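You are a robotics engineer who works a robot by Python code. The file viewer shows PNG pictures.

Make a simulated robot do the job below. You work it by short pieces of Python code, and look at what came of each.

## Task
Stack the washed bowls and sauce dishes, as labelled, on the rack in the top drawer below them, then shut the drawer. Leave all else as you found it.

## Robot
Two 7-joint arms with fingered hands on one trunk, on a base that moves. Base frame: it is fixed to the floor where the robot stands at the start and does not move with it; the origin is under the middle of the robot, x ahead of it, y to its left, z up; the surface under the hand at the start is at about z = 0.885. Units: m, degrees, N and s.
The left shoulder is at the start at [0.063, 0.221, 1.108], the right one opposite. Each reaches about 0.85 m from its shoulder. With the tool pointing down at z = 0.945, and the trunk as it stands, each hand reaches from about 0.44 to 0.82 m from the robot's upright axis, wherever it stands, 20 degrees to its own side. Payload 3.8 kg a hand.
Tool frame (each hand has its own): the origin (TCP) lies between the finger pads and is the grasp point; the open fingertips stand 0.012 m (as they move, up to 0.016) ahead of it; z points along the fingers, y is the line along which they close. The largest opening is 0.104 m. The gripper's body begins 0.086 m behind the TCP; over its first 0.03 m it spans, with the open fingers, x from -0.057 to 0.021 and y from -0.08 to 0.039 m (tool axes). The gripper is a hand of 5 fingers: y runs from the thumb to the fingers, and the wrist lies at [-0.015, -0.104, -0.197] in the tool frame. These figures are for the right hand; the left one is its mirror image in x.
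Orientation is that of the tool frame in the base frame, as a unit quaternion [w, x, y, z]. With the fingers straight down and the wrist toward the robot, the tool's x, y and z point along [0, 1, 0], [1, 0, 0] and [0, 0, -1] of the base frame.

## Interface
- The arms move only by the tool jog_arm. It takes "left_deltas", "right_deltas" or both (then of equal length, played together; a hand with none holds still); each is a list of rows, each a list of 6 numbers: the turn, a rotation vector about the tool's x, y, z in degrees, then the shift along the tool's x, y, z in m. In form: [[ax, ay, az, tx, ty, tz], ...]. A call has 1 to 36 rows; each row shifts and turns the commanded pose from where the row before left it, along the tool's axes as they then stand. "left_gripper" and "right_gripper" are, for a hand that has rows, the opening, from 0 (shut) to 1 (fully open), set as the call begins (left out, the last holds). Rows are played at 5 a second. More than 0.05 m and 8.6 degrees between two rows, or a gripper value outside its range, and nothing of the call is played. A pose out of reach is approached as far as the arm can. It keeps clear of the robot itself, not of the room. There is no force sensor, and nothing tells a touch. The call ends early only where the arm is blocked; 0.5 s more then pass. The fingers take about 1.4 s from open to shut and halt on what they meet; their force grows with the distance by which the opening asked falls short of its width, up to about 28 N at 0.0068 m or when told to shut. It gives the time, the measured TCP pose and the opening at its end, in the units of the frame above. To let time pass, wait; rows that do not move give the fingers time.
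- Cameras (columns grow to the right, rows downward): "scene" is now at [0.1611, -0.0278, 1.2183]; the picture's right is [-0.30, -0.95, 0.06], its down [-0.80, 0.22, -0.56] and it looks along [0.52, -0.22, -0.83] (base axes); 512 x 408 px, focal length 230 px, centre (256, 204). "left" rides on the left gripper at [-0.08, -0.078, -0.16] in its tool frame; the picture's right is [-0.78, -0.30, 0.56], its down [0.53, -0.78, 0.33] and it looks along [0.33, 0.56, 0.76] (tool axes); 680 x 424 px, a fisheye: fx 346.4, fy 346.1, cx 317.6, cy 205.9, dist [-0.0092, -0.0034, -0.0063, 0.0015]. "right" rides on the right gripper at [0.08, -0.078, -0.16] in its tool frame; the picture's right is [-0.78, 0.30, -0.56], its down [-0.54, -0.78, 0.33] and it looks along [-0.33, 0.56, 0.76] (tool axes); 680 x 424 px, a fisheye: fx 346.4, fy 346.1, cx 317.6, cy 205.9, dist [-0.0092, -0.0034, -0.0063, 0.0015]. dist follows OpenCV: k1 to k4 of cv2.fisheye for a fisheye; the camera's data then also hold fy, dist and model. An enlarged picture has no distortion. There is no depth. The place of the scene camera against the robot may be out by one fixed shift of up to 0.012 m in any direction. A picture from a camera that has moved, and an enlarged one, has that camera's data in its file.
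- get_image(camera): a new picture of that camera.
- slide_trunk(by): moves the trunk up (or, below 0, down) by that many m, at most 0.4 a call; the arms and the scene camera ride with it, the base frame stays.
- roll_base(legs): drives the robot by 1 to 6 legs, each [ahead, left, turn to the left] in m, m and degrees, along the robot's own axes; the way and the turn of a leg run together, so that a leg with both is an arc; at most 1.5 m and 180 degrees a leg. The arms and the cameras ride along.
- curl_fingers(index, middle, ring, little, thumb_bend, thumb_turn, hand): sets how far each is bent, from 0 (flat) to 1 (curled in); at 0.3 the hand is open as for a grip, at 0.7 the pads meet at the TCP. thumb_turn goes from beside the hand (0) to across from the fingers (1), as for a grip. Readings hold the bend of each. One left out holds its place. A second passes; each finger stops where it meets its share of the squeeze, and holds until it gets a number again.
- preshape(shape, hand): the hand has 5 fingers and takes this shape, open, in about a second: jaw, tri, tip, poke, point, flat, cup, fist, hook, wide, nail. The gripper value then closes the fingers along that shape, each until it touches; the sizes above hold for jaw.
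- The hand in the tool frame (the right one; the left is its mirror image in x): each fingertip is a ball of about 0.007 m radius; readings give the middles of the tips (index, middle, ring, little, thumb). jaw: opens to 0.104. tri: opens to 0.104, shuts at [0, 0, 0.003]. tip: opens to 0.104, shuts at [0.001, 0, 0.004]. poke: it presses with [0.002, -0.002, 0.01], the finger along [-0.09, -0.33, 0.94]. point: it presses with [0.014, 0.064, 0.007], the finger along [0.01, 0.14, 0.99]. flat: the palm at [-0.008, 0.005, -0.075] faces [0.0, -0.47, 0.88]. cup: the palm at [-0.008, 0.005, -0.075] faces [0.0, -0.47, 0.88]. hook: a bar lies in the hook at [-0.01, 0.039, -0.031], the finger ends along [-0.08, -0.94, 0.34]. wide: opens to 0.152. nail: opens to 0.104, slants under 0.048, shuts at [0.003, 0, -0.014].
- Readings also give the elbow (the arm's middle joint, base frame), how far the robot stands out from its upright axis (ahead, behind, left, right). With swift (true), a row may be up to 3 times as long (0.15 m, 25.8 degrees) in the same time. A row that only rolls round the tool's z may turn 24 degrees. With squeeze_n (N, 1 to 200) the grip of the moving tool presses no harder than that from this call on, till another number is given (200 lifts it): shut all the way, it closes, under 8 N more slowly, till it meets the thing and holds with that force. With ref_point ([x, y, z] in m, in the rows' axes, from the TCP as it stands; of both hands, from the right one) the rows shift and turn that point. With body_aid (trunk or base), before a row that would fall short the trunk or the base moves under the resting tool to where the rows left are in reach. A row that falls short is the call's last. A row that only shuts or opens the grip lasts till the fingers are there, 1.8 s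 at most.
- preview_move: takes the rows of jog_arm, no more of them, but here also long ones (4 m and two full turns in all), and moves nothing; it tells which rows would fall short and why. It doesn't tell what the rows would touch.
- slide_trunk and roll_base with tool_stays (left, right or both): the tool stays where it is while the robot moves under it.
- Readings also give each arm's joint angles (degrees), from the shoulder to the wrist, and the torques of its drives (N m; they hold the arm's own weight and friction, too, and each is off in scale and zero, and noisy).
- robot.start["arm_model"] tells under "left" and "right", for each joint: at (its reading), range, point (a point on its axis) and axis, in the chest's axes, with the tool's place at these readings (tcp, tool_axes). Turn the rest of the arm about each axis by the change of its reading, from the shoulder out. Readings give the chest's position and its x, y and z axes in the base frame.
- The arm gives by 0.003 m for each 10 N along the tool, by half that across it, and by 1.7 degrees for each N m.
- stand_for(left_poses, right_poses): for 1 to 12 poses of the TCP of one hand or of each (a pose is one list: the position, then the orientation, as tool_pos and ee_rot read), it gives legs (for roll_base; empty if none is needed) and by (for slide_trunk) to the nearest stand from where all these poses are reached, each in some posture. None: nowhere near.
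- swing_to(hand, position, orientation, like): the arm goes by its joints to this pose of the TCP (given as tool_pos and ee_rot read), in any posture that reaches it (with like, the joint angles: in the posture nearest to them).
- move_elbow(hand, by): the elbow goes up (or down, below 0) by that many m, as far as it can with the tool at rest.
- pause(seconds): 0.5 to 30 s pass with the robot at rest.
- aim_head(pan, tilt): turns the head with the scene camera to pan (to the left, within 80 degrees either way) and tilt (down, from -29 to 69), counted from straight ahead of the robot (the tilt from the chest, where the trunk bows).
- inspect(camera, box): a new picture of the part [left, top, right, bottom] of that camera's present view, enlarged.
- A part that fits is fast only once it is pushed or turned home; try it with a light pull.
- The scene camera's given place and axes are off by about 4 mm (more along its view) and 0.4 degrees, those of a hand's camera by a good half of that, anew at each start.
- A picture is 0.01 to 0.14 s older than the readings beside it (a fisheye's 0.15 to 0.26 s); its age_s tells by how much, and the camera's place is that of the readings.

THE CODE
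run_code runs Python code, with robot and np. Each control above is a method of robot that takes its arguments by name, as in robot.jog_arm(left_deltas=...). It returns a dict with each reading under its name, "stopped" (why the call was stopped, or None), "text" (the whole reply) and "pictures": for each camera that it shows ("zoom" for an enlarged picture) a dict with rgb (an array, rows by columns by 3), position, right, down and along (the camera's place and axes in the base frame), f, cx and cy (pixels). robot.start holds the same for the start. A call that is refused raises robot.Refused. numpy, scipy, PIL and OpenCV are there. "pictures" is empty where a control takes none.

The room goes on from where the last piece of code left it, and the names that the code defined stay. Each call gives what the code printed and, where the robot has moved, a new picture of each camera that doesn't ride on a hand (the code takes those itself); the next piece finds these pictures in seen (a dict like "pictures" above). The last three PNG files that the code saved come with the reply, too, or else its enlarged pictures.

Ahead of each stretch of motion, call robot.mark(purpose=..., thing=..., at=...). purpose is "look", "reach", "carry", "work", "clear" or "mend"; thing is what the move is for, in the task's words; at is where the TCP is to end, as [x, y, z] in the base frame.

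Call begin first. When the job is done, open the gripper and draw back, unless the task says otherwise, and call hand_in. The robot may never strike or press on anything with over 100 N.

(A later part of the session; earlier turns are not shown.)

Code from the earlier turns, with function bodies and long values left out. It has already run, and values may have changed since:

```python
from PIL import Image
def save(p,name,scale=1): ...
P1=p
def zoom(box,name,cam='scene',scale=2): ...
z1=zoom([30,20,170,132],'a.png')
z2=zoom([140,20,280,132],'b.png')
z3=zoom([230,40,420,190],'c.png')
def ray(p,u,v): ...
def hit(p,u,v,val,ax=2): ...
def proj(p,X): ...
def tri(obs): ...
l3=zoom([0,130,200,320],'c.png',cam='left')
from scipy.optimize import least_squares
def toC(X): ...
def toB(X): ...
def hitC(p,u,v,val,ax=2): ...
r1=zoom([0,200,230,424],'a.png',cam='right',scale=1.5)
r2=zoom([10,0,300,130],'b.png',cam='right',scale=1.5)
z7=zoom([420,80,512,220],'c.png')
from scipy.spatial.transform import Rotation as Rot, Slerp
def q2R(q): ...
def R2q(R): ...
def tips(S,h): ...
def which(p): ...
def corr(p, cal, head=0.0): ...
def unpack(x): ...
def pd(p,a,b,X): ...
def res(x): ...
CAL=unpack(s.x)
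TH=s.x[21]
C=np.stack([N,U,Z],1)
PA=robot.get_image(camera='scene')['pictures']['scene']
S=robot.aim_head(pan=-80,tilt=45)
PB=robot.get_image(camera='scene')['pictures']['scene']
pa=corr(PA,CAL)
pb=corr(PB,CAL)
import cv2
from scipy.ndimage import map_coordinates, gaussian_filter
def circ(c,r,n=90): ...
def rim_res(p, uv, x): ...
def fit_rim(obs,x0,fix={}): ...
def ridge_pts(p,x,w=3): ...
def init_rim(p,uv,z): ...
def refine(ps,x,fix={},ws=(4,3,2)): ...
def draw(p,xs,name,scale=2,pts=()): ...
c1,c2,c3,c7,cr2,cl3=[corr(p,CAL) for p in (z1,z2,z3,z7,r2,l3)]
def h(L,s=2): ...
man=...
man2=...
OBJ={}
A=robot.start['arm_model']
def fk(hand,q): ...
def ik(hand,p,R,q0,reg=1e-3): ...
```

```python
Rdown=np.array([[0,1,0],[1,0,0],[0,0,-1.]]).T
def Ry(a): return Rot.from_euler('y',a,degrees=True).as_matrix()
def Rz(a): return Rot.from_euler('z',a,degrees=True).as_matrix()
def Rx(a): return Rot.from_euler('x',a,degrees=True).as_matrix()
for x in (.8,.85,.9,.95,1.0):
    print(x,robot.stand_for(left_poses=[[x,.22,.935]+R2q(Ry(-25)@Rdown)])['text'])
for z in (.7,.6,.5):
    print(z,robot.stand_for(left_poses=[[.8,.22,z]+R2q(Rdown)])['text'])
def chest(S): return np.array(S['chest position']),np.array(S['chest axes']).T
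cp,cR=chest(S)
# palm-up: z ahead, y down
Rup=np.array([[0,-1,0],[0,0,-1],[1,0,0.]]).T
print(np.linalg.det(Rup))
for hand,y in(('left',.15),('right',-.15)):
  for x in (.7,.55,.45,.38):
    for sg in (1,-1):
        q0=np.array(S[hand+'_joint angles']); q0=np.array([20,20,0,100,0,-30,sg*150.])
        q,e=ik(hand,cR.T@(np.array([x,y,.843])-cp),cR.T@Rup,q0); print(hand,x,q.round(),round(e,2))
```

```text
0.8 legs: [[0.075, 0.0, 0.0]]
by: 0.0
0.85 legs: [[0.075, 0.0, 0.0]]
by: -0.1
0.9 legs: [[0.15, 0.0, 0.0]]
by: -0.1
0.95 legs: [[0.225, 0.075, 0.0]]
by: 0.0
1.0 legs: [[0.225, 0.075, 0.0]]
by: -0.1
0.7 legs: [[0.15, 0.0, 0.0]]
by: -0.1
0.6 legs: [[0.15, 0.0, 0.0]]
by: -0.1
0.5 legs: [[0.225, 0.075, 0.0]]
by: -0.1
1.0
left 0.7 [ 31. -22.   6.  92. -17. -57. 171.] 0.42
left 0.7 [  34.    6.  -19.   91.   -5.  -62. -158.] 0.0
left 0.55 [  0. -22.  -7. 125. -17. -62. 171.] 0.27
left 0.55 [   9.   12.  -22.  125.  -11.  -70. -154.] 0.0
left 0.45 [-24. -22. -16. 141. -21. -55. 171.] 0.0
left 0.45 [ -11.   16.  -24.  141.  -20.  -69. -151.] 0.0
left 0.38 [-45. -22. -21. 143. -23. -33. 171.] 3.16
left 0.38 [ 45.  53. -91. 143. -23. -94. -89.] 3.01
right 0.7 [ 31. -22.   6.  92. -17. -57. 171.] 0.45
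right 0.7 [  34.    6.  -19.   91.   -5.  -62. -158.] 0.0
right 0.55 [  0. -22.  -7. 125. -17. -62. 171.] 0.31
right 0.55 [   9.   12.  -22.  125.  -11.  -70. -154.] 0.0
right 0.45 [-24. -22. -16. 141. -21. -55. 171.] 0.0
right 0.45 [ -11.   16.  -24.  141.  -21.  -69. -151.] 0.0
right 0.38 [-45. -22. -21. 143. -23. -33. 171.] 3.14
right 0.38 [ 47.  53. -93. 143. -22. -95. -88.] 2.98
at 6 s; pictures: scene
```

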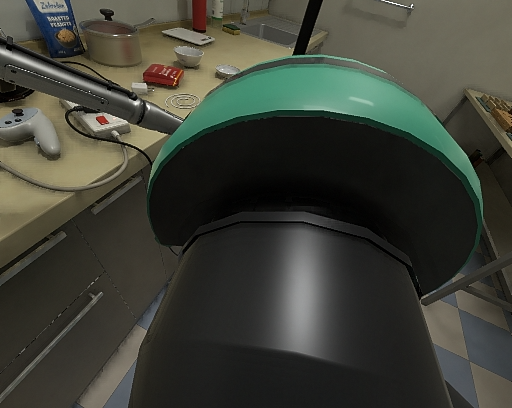

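```python
def upd(r):
    global S
    S=r
    if r.get('stopped'): print('STOPPED:',r['stopped'])
    return r
def pose(hand): return np.array(S[hand+'_tool_pos']),q2R(S[hand+'_ee_rot'])
def poseC(hand):
    p,R=pose(hand); return toC(p),C.T@R
def baseC():
    x,y,hd=S['robot x, y, heading']; c=toC([x,y,0]); return np.array([c[0],c[1],hd-np.degrees(TH)])
def leg_to(n,u,hd=0):
    b=baseC(); d=Rz(-b[2])[:2,:2]@(np.array([n,u])-b[:2]); w=np.radians(hd-b[2])
    if abs(w)>1e-4:
        V=np.array([[np.sin(w),-(1-np.cos(w))],[1-np.cos(w),np.sin(w)]])/w; d=np.linalg.solve(V,d)
    return [float(d[0]),float(d[1]),float(np.degrees(w))]
def status(hs=('left','right')):
    print('t',S['time'],'base',baseC(),'chest',toC(S['chest position']),'stopped',S['stopped'])
    for hd in hs:
        p,R=poseC(hd); print(hd,p,'y',R[:,1].round(2),'z',R[:,2].round(2),'open',S[hd+'_opening'],'q',S[hd+'_joint angles'],'elb',toC(S[hd+'_elbow']).round(3))
def cc(p,cam):
    p['cam']=cam; return corr(p,CAL,S['robot x, y, heading'][2])
def img(cam='scene',name=None,scale=2):
    p=cc(robot.get_image(camera=cam)['pictures'][cam],cam)
    if name: save(p,name,scale)
    return p
def zoom(box,name=None,cam='scene',scale=2):
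    z=cc(robot.inspect(camera=cam,box=[int(round(b)) for b in box])['pictures']['zoom'],cam)
    if name: save(z,name,scale)
    return z
robot.mark(purpose='reach',thing='top drawer handle',at=toB([.52,.28,.843]).tolist())
upd(robot.aim_head(pan=0,tilt=42))
lg=leg_to(-.15,.17); print(lg)
upd(robot.roll_base(legs=[lg])); status()
upd(robot.preshape(shape='hook',hand='left')); print(S['left_fingertips'],S['left_bend'],S['left_opening'],S['stands out'])
P2=img('scene','a.png'); img('left','b.png',1.5)
```

```text
[-0.12966373205429718, 0.19222892049939758, -13.641138615223328]
t 10.3 base [-0.1534  0.1786 -0.3589] chest [-0.1306  0.1748  1.1164] stopped None
left [0.2496 0.3929 0.8247] y [ 1.   -0.01 -0.  ] z [-0. -0. -1.] open 0.1038 q [0.5, 24.4, -1.2, 143.8, 15.5, -93.7, 20.2] elb [-0.108  0.517  0.842]
right [ 0.3779 -0.09    0.9386] y [ 1.   -0.01  0.  ] z [ 0.  0. -1.] open 0.1035 q [49.1, 54.6, -24.0, 117.7, 49.0, -89.8, 35.9] elb [ 0.038 -0.277  0.986]
[[-0.008, 0.035, -0.0147], [0.0104, 0.0398, -0.0086], [0.0275, 0.0336, -0.0155], [0.0476, 0.0235, -0.0278], [-0.0484, 0.0492, -0.0427]] [0.57, 0.49, 0.56, 0.63, 0.77, 0.16] 0.0401 [0.611, 0.388, 0.409, 0.532]
at 12 s; pictures: scene, a.png, b.png
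```

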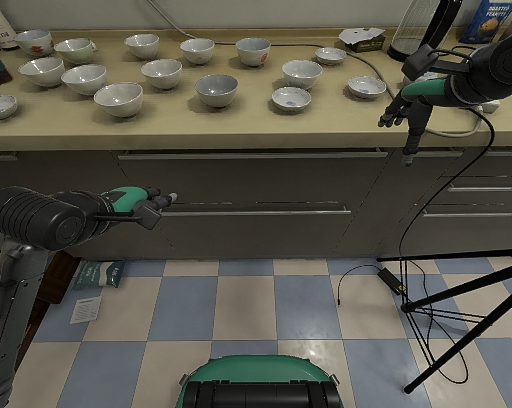

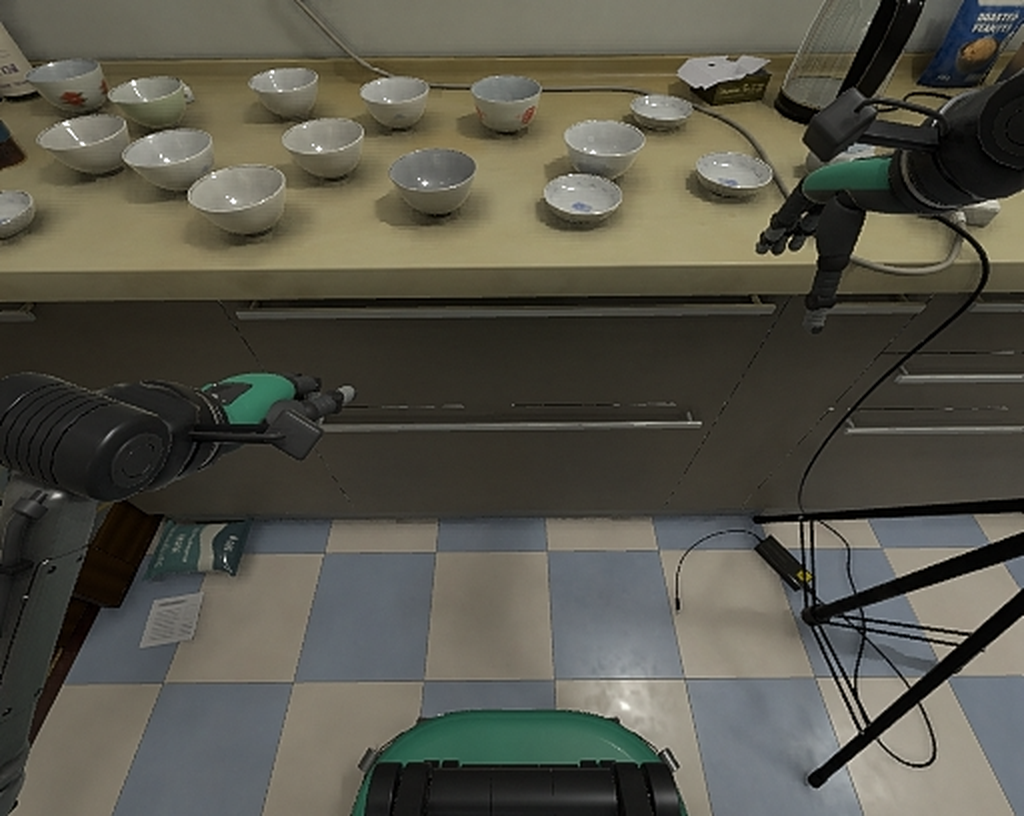

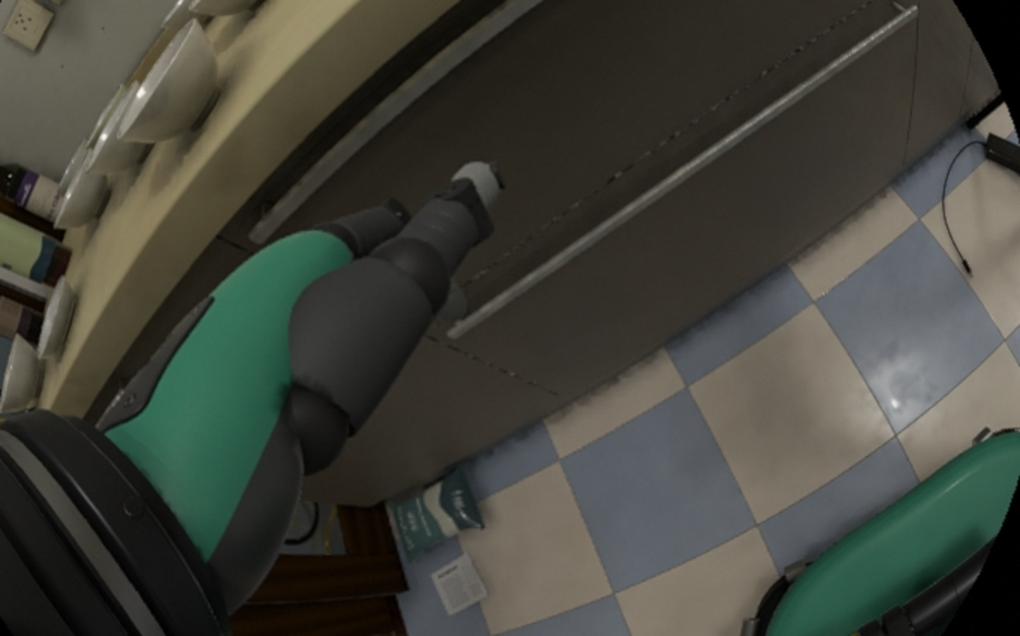

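```python
def dense_line(p0,R0,p1,R1,step=.004):
    n=int(max(2,np.linalg.norm(p1-p0)/step,np.degrees(Rot.from_matrix(R0.T@R1).magnitude())/1))+1
    t=np.linspace(0,1,n); Rs=Slerp([0,1],Rot.from_matrix([R0,R1]))(t).as_matrix()
    return [(p0+(p1-p0)*a,R) for a,R in zip(t,Rs)]
def blend(way,rad=.04):
    # way: list of (p,R[,radius]); corners rounded by quadratic Bezier
    out=[]; cur=(way[0][0],way[0][1])
    def lerp(a,b,t): return (a[0]+(b[0]-a[0])*t, a[1]@Rot.from_rotvec(Rot.from_matrix(a[1].T@b[1]).as_rotvec()*t).as_matrix())
    for i in range(1,len(way)):
        w=way[i]; r=w[2] if len(w)>2 else rad
        if i==len(way)-1 or r==0: out+=dense_line(*cur,w[0],w[1]); cur=(w[0],w[1]); continue
        l0=np.linalg.norm(w[0]-way[i-1][0])+1e-9; l1=np.linalg.norm(way[i+1][0]-w[0])+1e-9
        a=lerp(w,way[i-1],min(r/l0,.5)); b=lerp(w,way[i+1],min(r/l1,.5))
        out+=dense_line(*cur,*a)
        for t in np.linspace(0,1,16): out.append(lerp(lerp(a,w,t),lerp(w,b,t),t))
        cur=b
    return out
def sample(path,v=.045,w=8.,v0=.015,v1=.012,acc=.012):
    P=np.array([a[0] for a in path]); Rs=Rot.from_matrix(np.array([a[1] for a in path]))
    dp=np.linalg.norm(np.diff(P,axis=0),axis=1); dr=np.degrees((Rs[:-1].inv()*Rs[1:]).magnitude())
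    ds=np.maximum(dp,dr/w*v)+1e-9; s=np.r_[0,np.cumsum(ds)]; L=s[-1]
    g=np.linspace(0,L,400); vel=np.minimum(v,np.minimum(np.sqrt(v0**2*.3+2*acc*g),np.sqrt(v1**2*.3+2*acc*.7*(L-g))))
    T=np.r_[0,np.cumsum(np.diff(g)/((vel[1:]+vel[:-1])/2))]; n=max(1,int(np.ceil(T[-1])))
    ss=np.clip(np.interp(np.linspace(0,T[-1],n+1),T,g),0,L)
    Rr=Slerp(s,Rs)(ss).as_matrix(); Pp=np.stack([np.interp(ss,s,P[:,k]) for k in range(3)],1)
    return list(zip(Pp,Rr))
def rows_of(ps):
    return [[float(x) for x in np.r_[np.degrees(Rot.from_matrix(a[1].T@b[1]).as_rotvec()),a[1].T@(b[0]-a[0])]] for a,b in zip(ps[:-1],ps[1:])]
def play(hand,rows,grip=None,**kw):
    k=int(np.ceil(len(rows)/36)); m=int(np.ceil(len(rows)/k))
    for i in range(0,len(rows),m):
        a={hand+'_deltas':rows[i:i+m]}
        if grip is not None and i==0: a[hand+'_gripper']=float(grip)
        r=upd(robot.jog_arm(**a,**kw))
        if r['stopped']: return False
    return True
def plan(hand,way,rad=.04,**kw):
    return rows_of(sample(blend([poseC(hand)]+list(way),rad),**kw))
def prev(hand,rows):
    for i in range(1):
        print(robot.preview_move(**{hand+'_deltas':rows[:36]})['text'])
def c2chest(p,R):
    cp,cR=chest(S); return cR.T@(toB(p)-cp),cR.T@C@R
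def chest2c(p,R):
    cp,cR=chest(S); return toC(cp+cR@p),C.T@cR@R
Rhook=Ry(-20)@Rup
q0=np.array(S['left_joint angles'])
q1,e=ik('left',*c2chest(np.array([.46,.28,.818]),Rhook),np.array([15,15,-10,115,-10,-50,-155.])); print(q1,e)
for n in (.51,.35,.2,.15): print(n,*ik('left',*c2chest(np.array([n,.28,.85]),Rhook),q1))
jp=[chest2c(*fk('left',q0+(q1-q0)*t)[:2]) for t in np.linspace(0,1,60)]
for p,R in jp[::6]+[jp[-1]]: print(p,R[:,2].round(2))
p0,R0_=poseC('left'); off=p0-jp[0][0]
path=[(p+off*(1-t),R) for t,(p,R) in zip(np.linspace(0,1,60),jp)]; path[0]=(p0,R0_)
rows=rows_of(sample(path)); print(len(rows)); prev('left',rows)
```

```text
[   8.9371   -2.1972  -19.5079  101.7233  -37.4814  -33.76   -144.1264] 0.00037965134797331797
0.51 [  19.4841   -2.2587  -19.057    95.888   -31.3885  -37.4445 -147.4532] 7.07095311355595e-05
0.35 [ -10.9969    0.7729  -24.5817  124.8011  -43.2379  -38.0123 -144.7125] 8.873433173489112e-05
0.2 [ -37.1943   16.3134  -35.6537  139.676   -76.68    -39.7895 -114.577 ] 0.0004718912144361995
0.15 [ -37.5018   29.8443  -45.0627  141.3091  -86.5597  -52.4872 -101.687 ] 0.00048511011720387814
[0.2511 0.3927 0.8251] [-0.  0. -1.]
[0.2771 0.4031 0.8118] [ 0.08  0.17 -0.98]
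[0.3027 0.4128 0.8005] [ 0.18  0.35 -0.92]
[0.3279 0.42   0.7924] [ 0.29  0.5  -0.81]
[0.3526 0.4229 0.788 ] [ 0.42  0.62 -0.66]
[0.3767 0.4198 0.7877] [ 0.56  0.68 -0.47]
[0.3996 0.4087 0.7909] [ 0.69  0.67 -0.27]
[0.4207 0.3886 0.797 ] [ 0.81  0.59 -0.06]
[0.4388 0.3588 0.8046] [0.89 0.43 0.13]
[0.4526 0.3194 0.8124] [0.94 0.21 0.27]
[0.4601 0.28   0.818 ] [0.94 0.   0.34]
26
every row is in reach
left fingertips at the last pose, as now bent (base frame): [[0.512, 0.173, 0.782], [0.516, 0.153, 0.78], [0.503, 0.138, 0.785], [0.484, 0.123, 0.788], [0.501, 0.218, 0.759]]
at 12 s; pictures: scene
```

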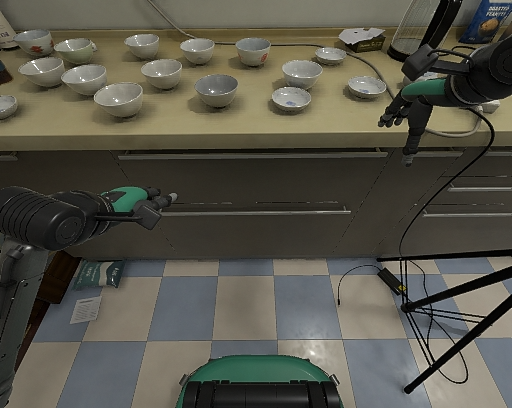

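```python
upd(robot.curl_fingers(little=0.3,hand='left')); print(S['left_fingertips'])
p0,R0_=poseC('left'); path[0]=(p0,R0_)
play('left',rows_of(sample(path))); status(['left'])
print(toC(tips(S,'left')))
La=img('left','a.png',1.5); Lz=zoom([200,60,480,300],'b.png',cam='left',scale=1.5); Sz=zoom([130,120,260,220],'c.png')
```

```text
[[-0.0083, 0.0327, -0.0159], [0.0106, 0.0365, -0.0101], [0.0283, 0.0307, -0.0145], [0.0437, 0.0212, -0.0193], [-0.0503, 0.0485, -0.0423]]
t 18.9 base [-0.1532  0.1784 -0.3589] chest [-0.1291  0.1753  1.1156] stopped None
left [0.4594 0.2775 0.8209] y [ 0.34  0.   -0.94] z [ 0.94 -0.    0.34] open 0.0362 q [46.3, 35.1, -70.9, 102.1, -28.8, -61.8, -92.4] elb [0.069 0.54  0.908]
[[0.4556 0.2859 0.7848]
 [0.4624 0.267  0.7831]
 [0.4563 0.2493 0.787 ]
 [0.4625 0.2314 0.7623]
 [0.4363 0.3279 0.761 ]]
at 19 s; pictures: scene, a.png, b.png, c.png
```

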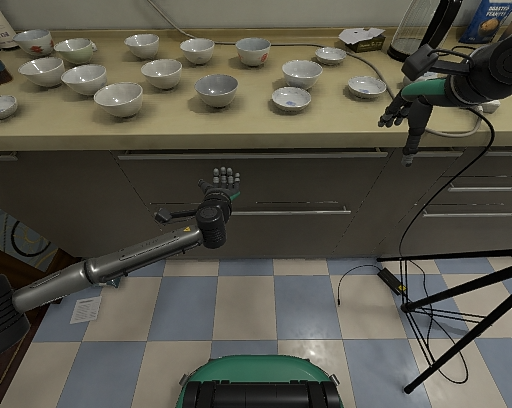

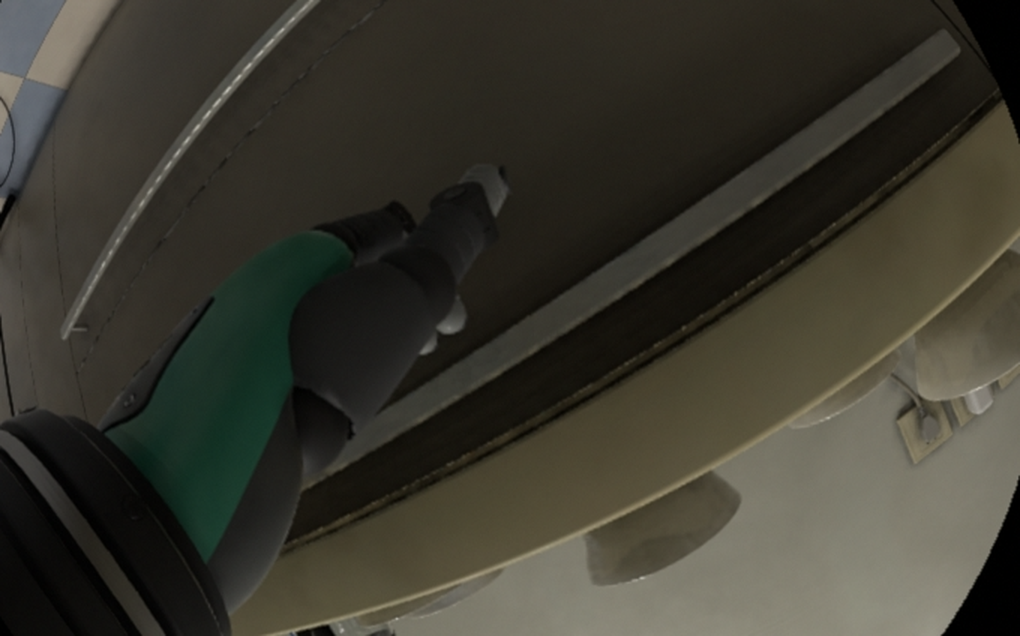

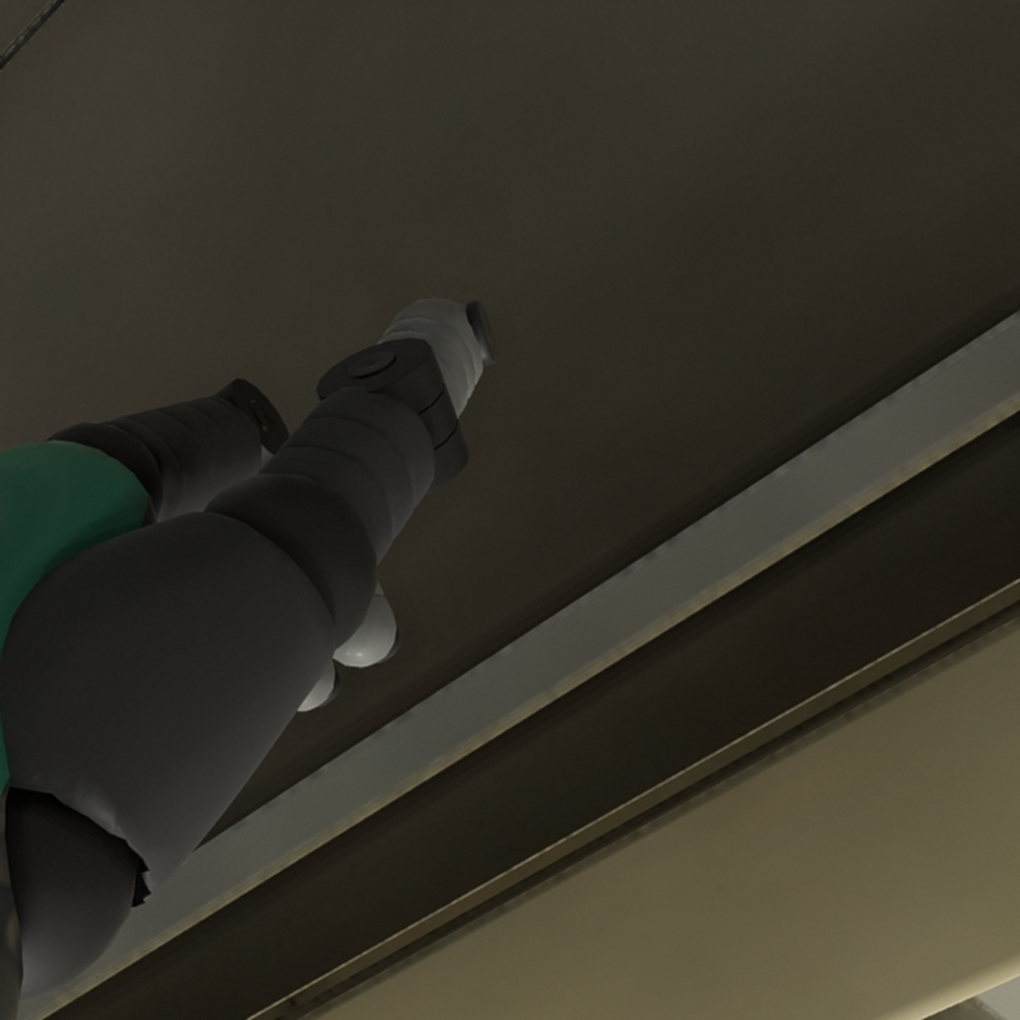

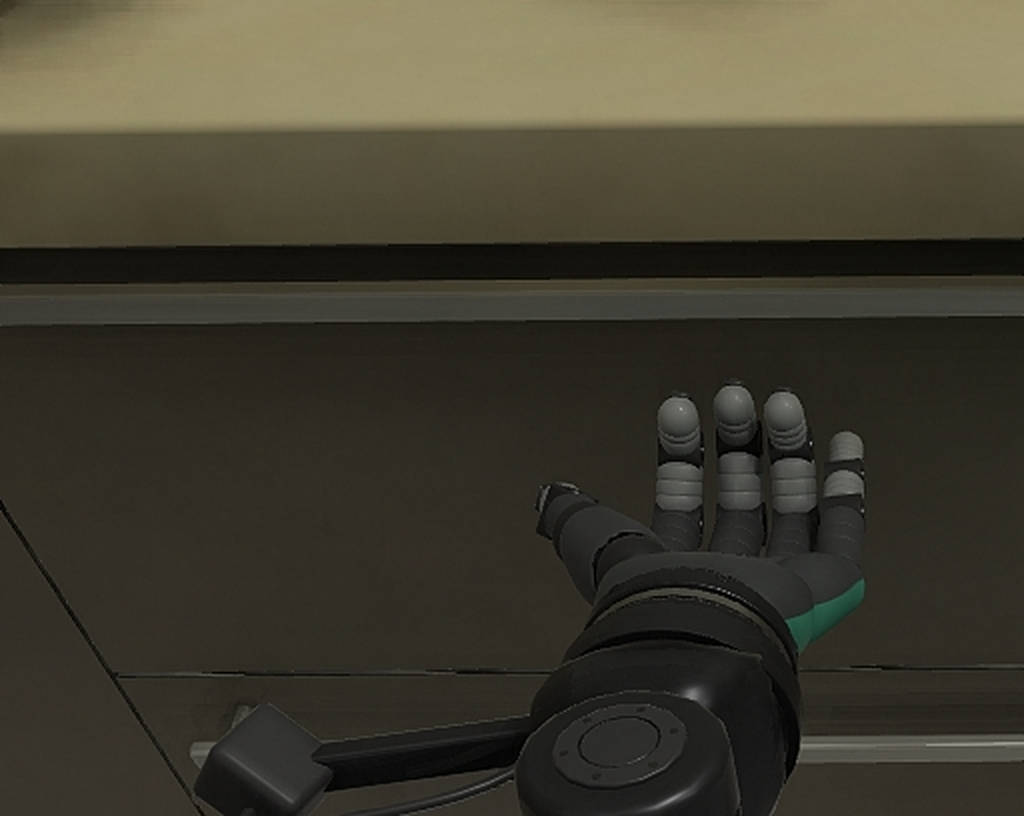

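```python
def line2d(obs):
    Am=[];b=[]
    for p,u,v in obs:
        o,d=ray(p,u,v);o=toC(o)[[0,2]];d=toC(d)[[0,2]];d/=np.linalg.norm(d); nn=np.array([-d[1],d[0]]); Am.append(nn);b.append(nn@o)
    x=np.linalg.lstsq(np.array(Am),np.array(b),rcond=None)[0]; return x,(np.array(Am)@x-b)*1000
f=1/1.5
print('bar bottom',line2d([(Lz,215*f,838*f),(Lz,1020*f,310*f),(Sz,0,325/2),(Sz,512,316/2)]))
print('bar top back',line2d([(Lz,100*f,962*f),(Lz,1020*f,412*f),(Sz,0,284/2),(Sz,512,275/2)]))
print('counter bottom',line2d([(Lz,370*f,990*f),(Lz,1020*f,608*f),(Sz,0,248/2),(Sz,512,239/2)]))
print('drawer top',hitC(Lz,250*f,1015*f,.52,0),hitC(Lz,1020*f,578*f,.52,0))
print('gap',line2d([(Lz,0,66*f),(Lz,62*f,0),(Sz,120/2,676/2),(Sz,500,666/2)]))
print(proj(Sz,tips(S,'left'))*2, proj(Lz,tips(S,'left'))*1.5)
```

```text
bar bottom (array([0.4979, 0.7906]), array([ 0.0608, -0.0602, -0.2911,  0.2906]))
bar top back (array([0.5058, 0.8022]), array([ 2.694 , -2.595 , -0.3428,  0.2266]))
counter bottom (array([0.4833, 0.8366]), array([-1.4052,  1.4296, -0.2785,  0.2472]))
drawer top [0.52   0.1784 0.8292] [0.52   0.3827 0.83  ]
gap (array([0.5833, 0.4752]), array([ 0.1241, -0.1213,  0.1796, -0.1824]))
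[[679.4465 415.9187]
 [737.0809 404.7618]
 [786.515  408.6922]
 [844.9995 446.1569]
 [561.8139 506.8147]] [[376.1876 636.0277]
 [313.1191 682.1063]
 [237.0234 747.8248]
 [141.1789 684.4651]
 [454.3348 362.0889]]
at 19 s; pictures: none, as the robot has not moved
```

```python
Lz2=zoom([10,150,110,290],'a.png',cam='left',scale=1.5); Lz3=zoom([560,0,680,100],'b.png',cam='left',scale=1.5); Sz2=zoom([320,135,420,230],'c.png')
```

```text
at 19 s; pictures: a.png, b.png, c.png
```

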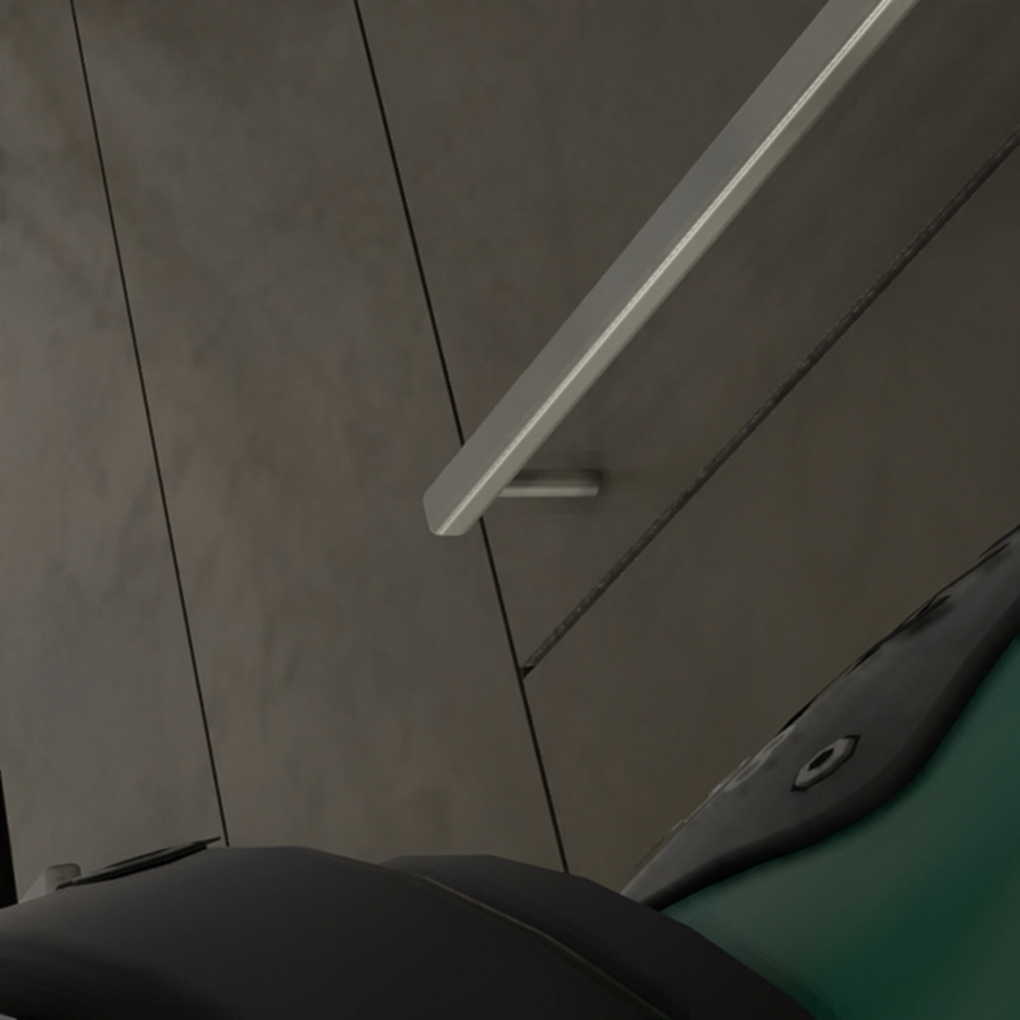

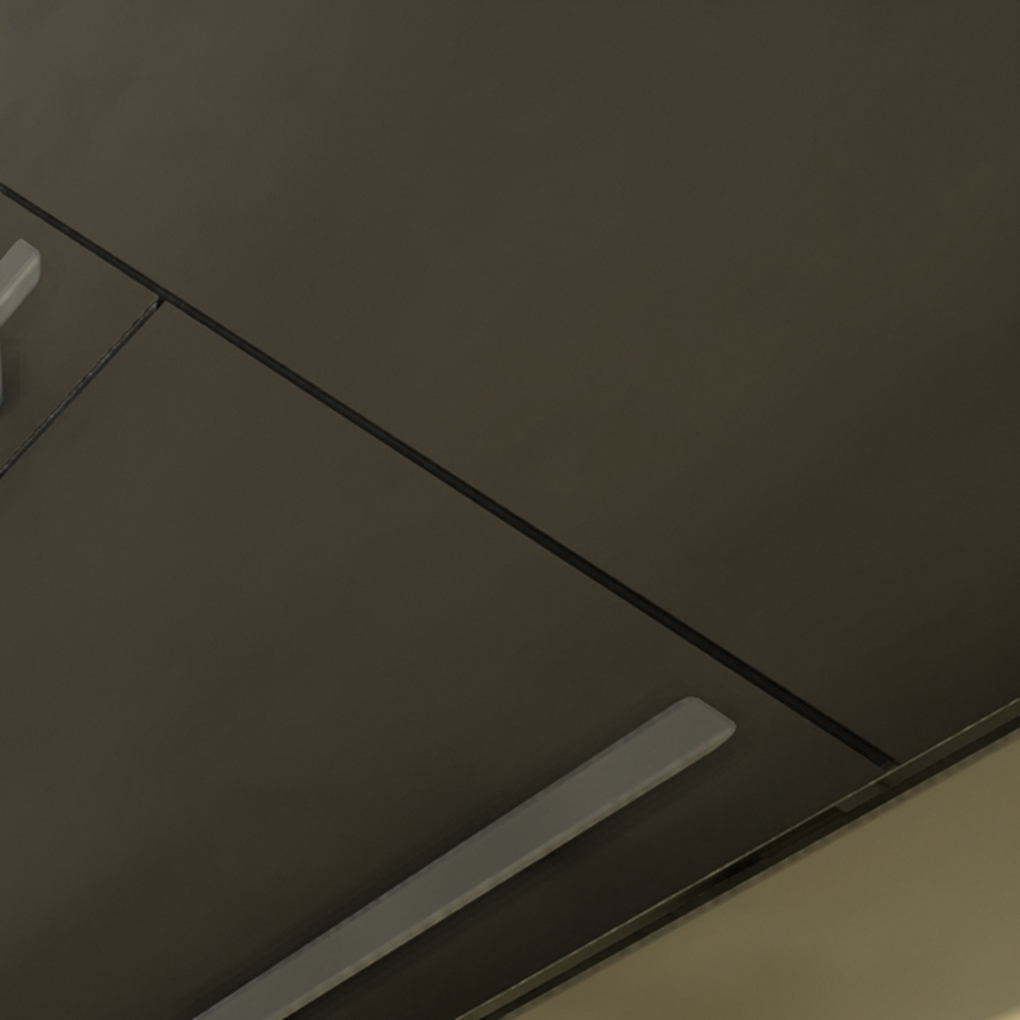

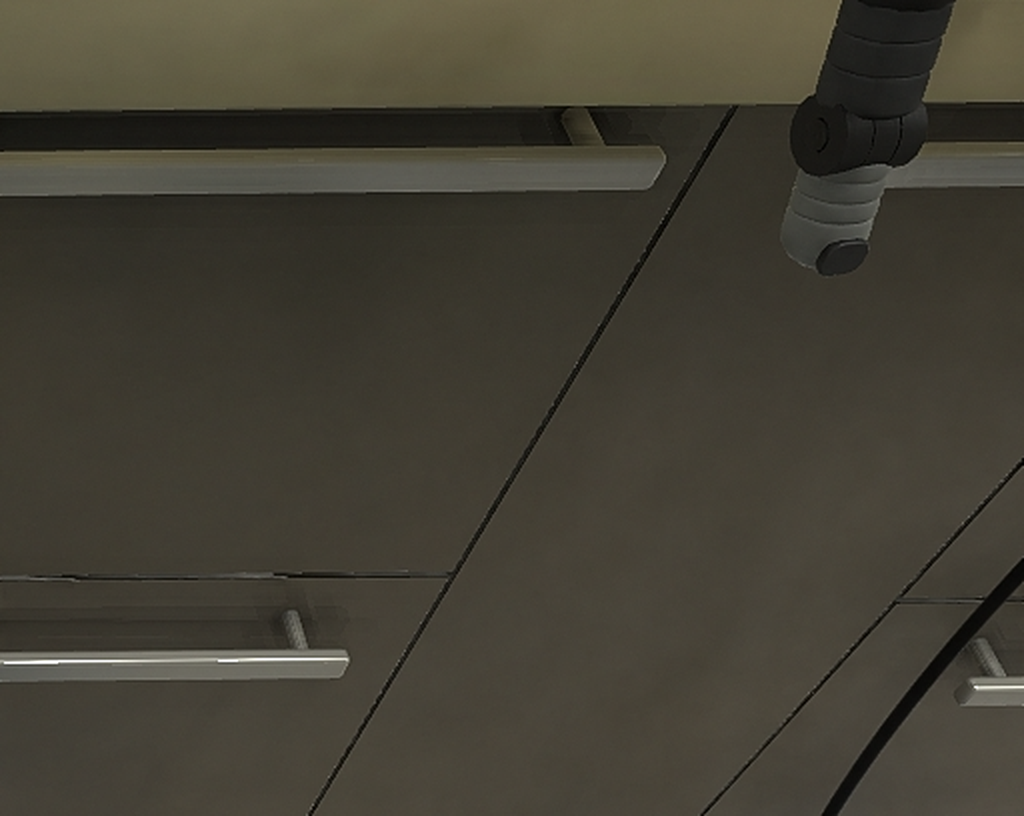

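```python
def T2(a,b): 
    X=tri([a,b]); return toC(X),[np.round(proj(p,X)-(u,v),1) for p,u,v in (a,b)]
print('seam R',T2((Lz2,523*f,674*f),(Sz2,451/2,575/2)))
print('post base',T2((Lz2,600*f,483*f),(Sz2,291/2,618/2)))
print('bar end top front',T2((Lz2,440*f,534*f),(Sz2,349/2,659/2)))
print('bar end top back',T2((Lz2,463*f,533*f),(Sz2,343/2,650/2)))
print('bar end bottom front',T2((Lz2,424*f,497*f),(Sz2,340/2,678/2)))
print('seam L',T2((Lz3,164*f,297*f),(Sz,118/2,676/2)))
```

```text
seam R (array([ 0.5192, -0.21  ,  0.5538]), [array([6.3, 2.2]), array([0.1, 2.7])])
post base (array([ 0.5197, -0.1508,  0.5245]), [array([4.2, 1.7]), array([0. , 1.7])])
bar end top front (array([ 0.4912, -0.1664,  0.532 ]), [array([7.8, 3. ]), array([-0.,  3.])])
bar end top back (array([ 0.4951, -0.1646,  0.5329]), [array([7.9, 3.1]), array([0. , 3.1])])
bar end bottom front (array([ 0.4893, -0.1657,  0.5207]), [array([7.4, 3. ]), array([-0. ,  2.8])])
seam L (array([0.5148, 0.5823, 0.5604]), [array([-1. ,  9.3]), array([-1.3,  2.8])])
at 19 s; pictures: none, as the robot has not moved
```

```python
rows=plan('left',[(np.array([.485,.305,.810]),Rhook),(np.array([.512,.31,.811]),Rhook,.004),(np.array([.513,.31,.843]),Rhook)],rad=.015,v=.012,v0=.01,v1=.008)
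print(len(rows)); play('left',rows); status(['left']); print(toC(tips(S,'left')),S['left_fingertips'])
Lz=zoom([200,60,480,300],'b.png',cam='left',scale=1.5); Sz=zoom([140,120,260,200],'c.png')
prev('left',plan('left',[(np.array([.17,.31,.843]),Rhook)],v=.03))
```

```text
9
t 21.2 base [-0.1532  0.1784 -0.3589] chest [-0.129   0.1754  1.1156] stopped None
left [0.511  0.3124 0.8419] y [ 0.34 -0.   -0.94] z [0.94 0.   0.34] open 0.0362 q [51.3, 36.8, -67.9, 96.7, -22.2, -54.5, -94.7] elb [0.084 0.548 0.926]
[[0.5072 0.3207 0.8057]
 [0.514  0.3018 0.8041]
 [0.5079 0.2841 0.8081]
 [0.5141 0.2662 0.7834]
 [0.4877 0.3627 0.7819]] [[-0.0083, 0.0327, -0.0159], [0.0106, 0.0365, -0.0101], [0.0283, 0.0307, -0.0145], [0.0462, 0.056, -0.0171], [-0.0503, 0.0485, -0.0423]]
every row is in reach
left fingertips at the last pose, as now bent (base frame): [[0.238, 0.269, 0.805], [0.241, 0.25, 0.804], [0.23, 0.234, 0.808], [0.231, 0.214, 0.783], [0.229, 0.315, 0.781]]
at 21 s; pictures: scene, b.png, c.png
```

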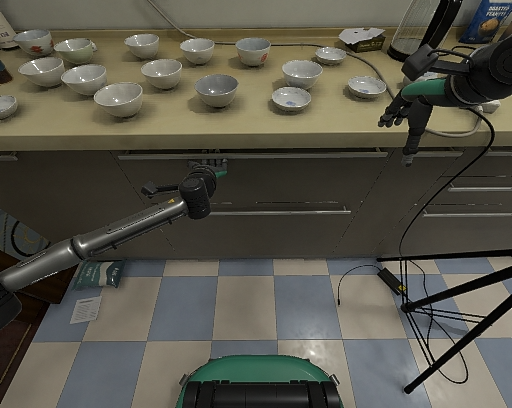

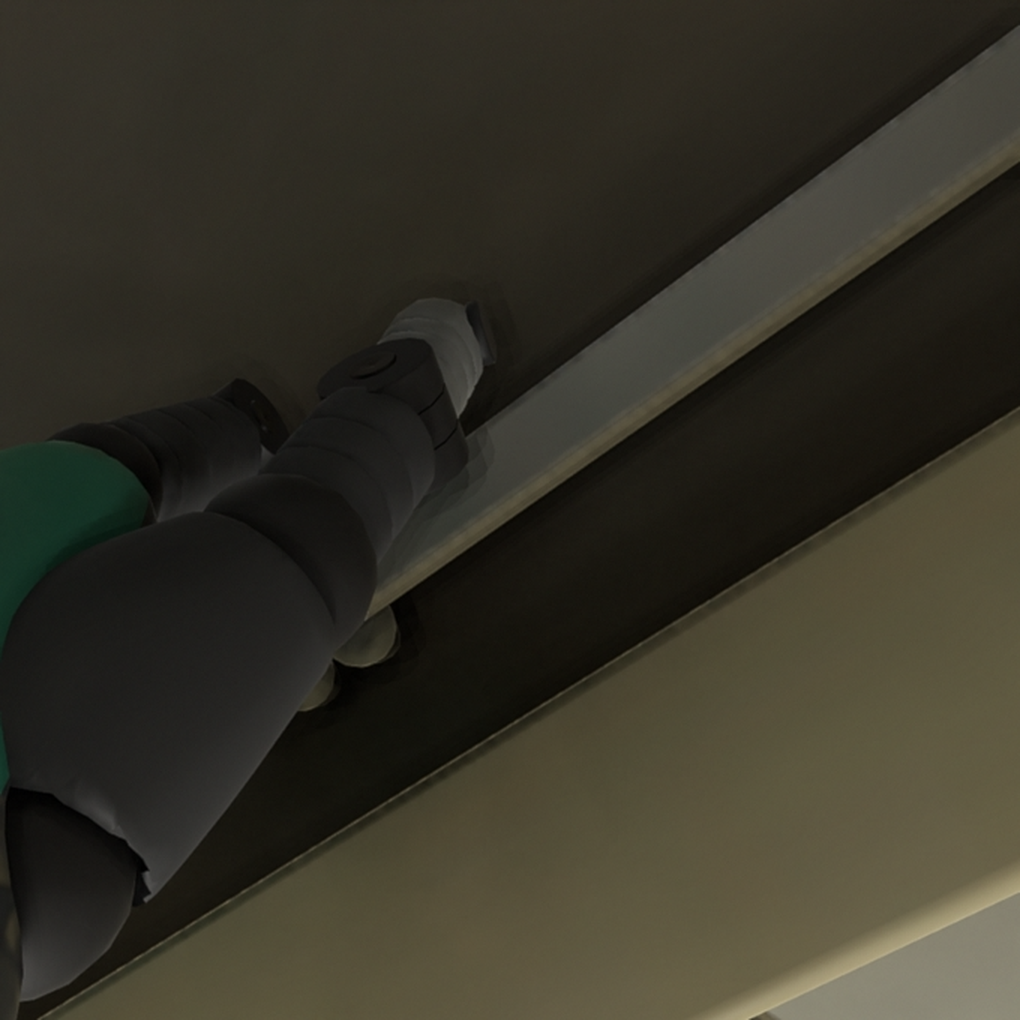

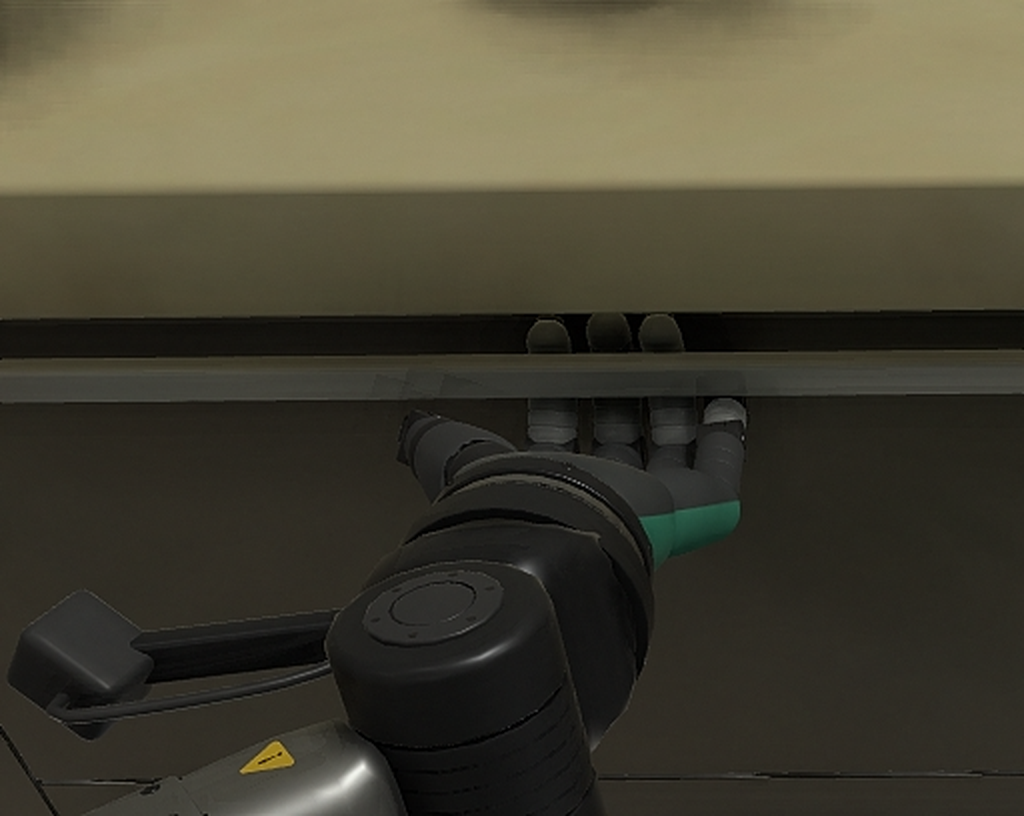

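```python
robot.mark(purpose='work',thing='top drawer',at=toB([.205,.312,.843]).tolist())
play('left',plan('left',[(np.array([.205,.312,.843]),Rhook)],v=.024,v0=.006,v1=.006,acc=.004)); status(['left']); print(S['left_fingertips'],S['left_joint torques'])
P3=img('scene','a.png',2.5)
```

```text
t 25.4 base [-0.1532  0.1784 -0.3589] chest [-0.129   0.1746  1.1176] stopped None
left [0.2083 0.3114 0.8422] y [ 0.35 -0.   -0.94] z [0.94 0.   0.35] open 0.0365 q [23.1, 55.5, -85.0, 140.0, -57.1, -85.1, -86.6] elb [-0.044  0.621  0.926]
[[-0.0083, 0.0327, -0.0159], [0.0106, 0.0365, -0.0101], [0.0278, 0.0323, -0.0154], [0.0462, 0.056, -0.0171], [-0.0503, 0.0485, -0.0423]] [1.81, 3.83, 1.43, 4.0, -0.82, -0.26, -0.05]
at 25 s; pictures: scene, a.png
```

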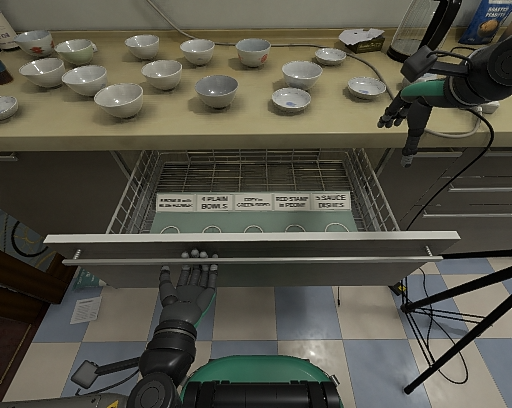

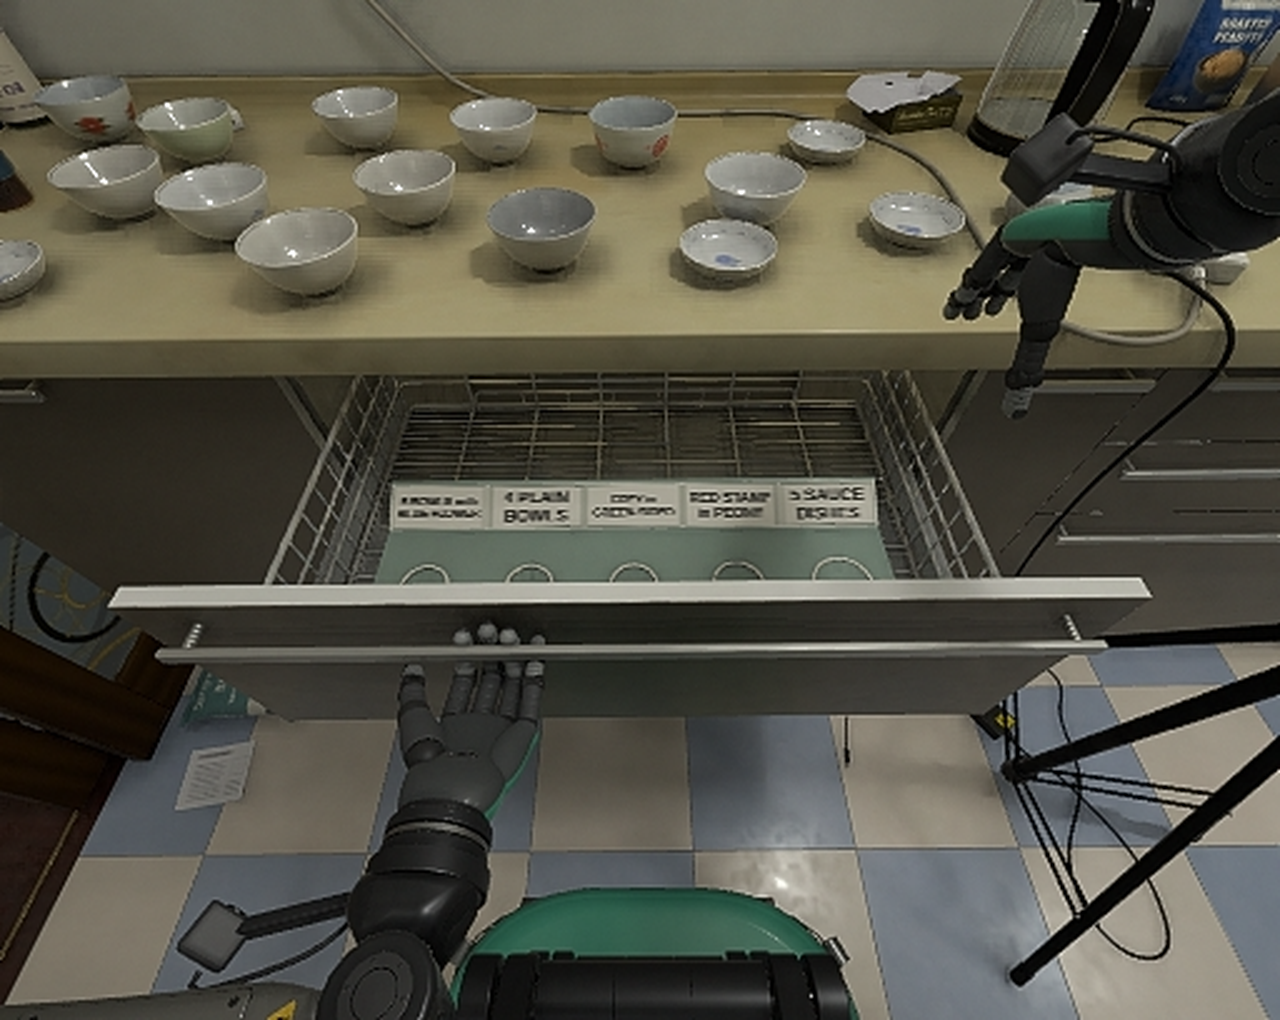

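```python
D1=zoom([145,170,265,250],'a.png'); D2=zoom([250,170,370,250],'b.png'); Ra=img('right','c.png',1.7)
```

```text
at 25 s; pictures: a.png, b.png, c.png
```

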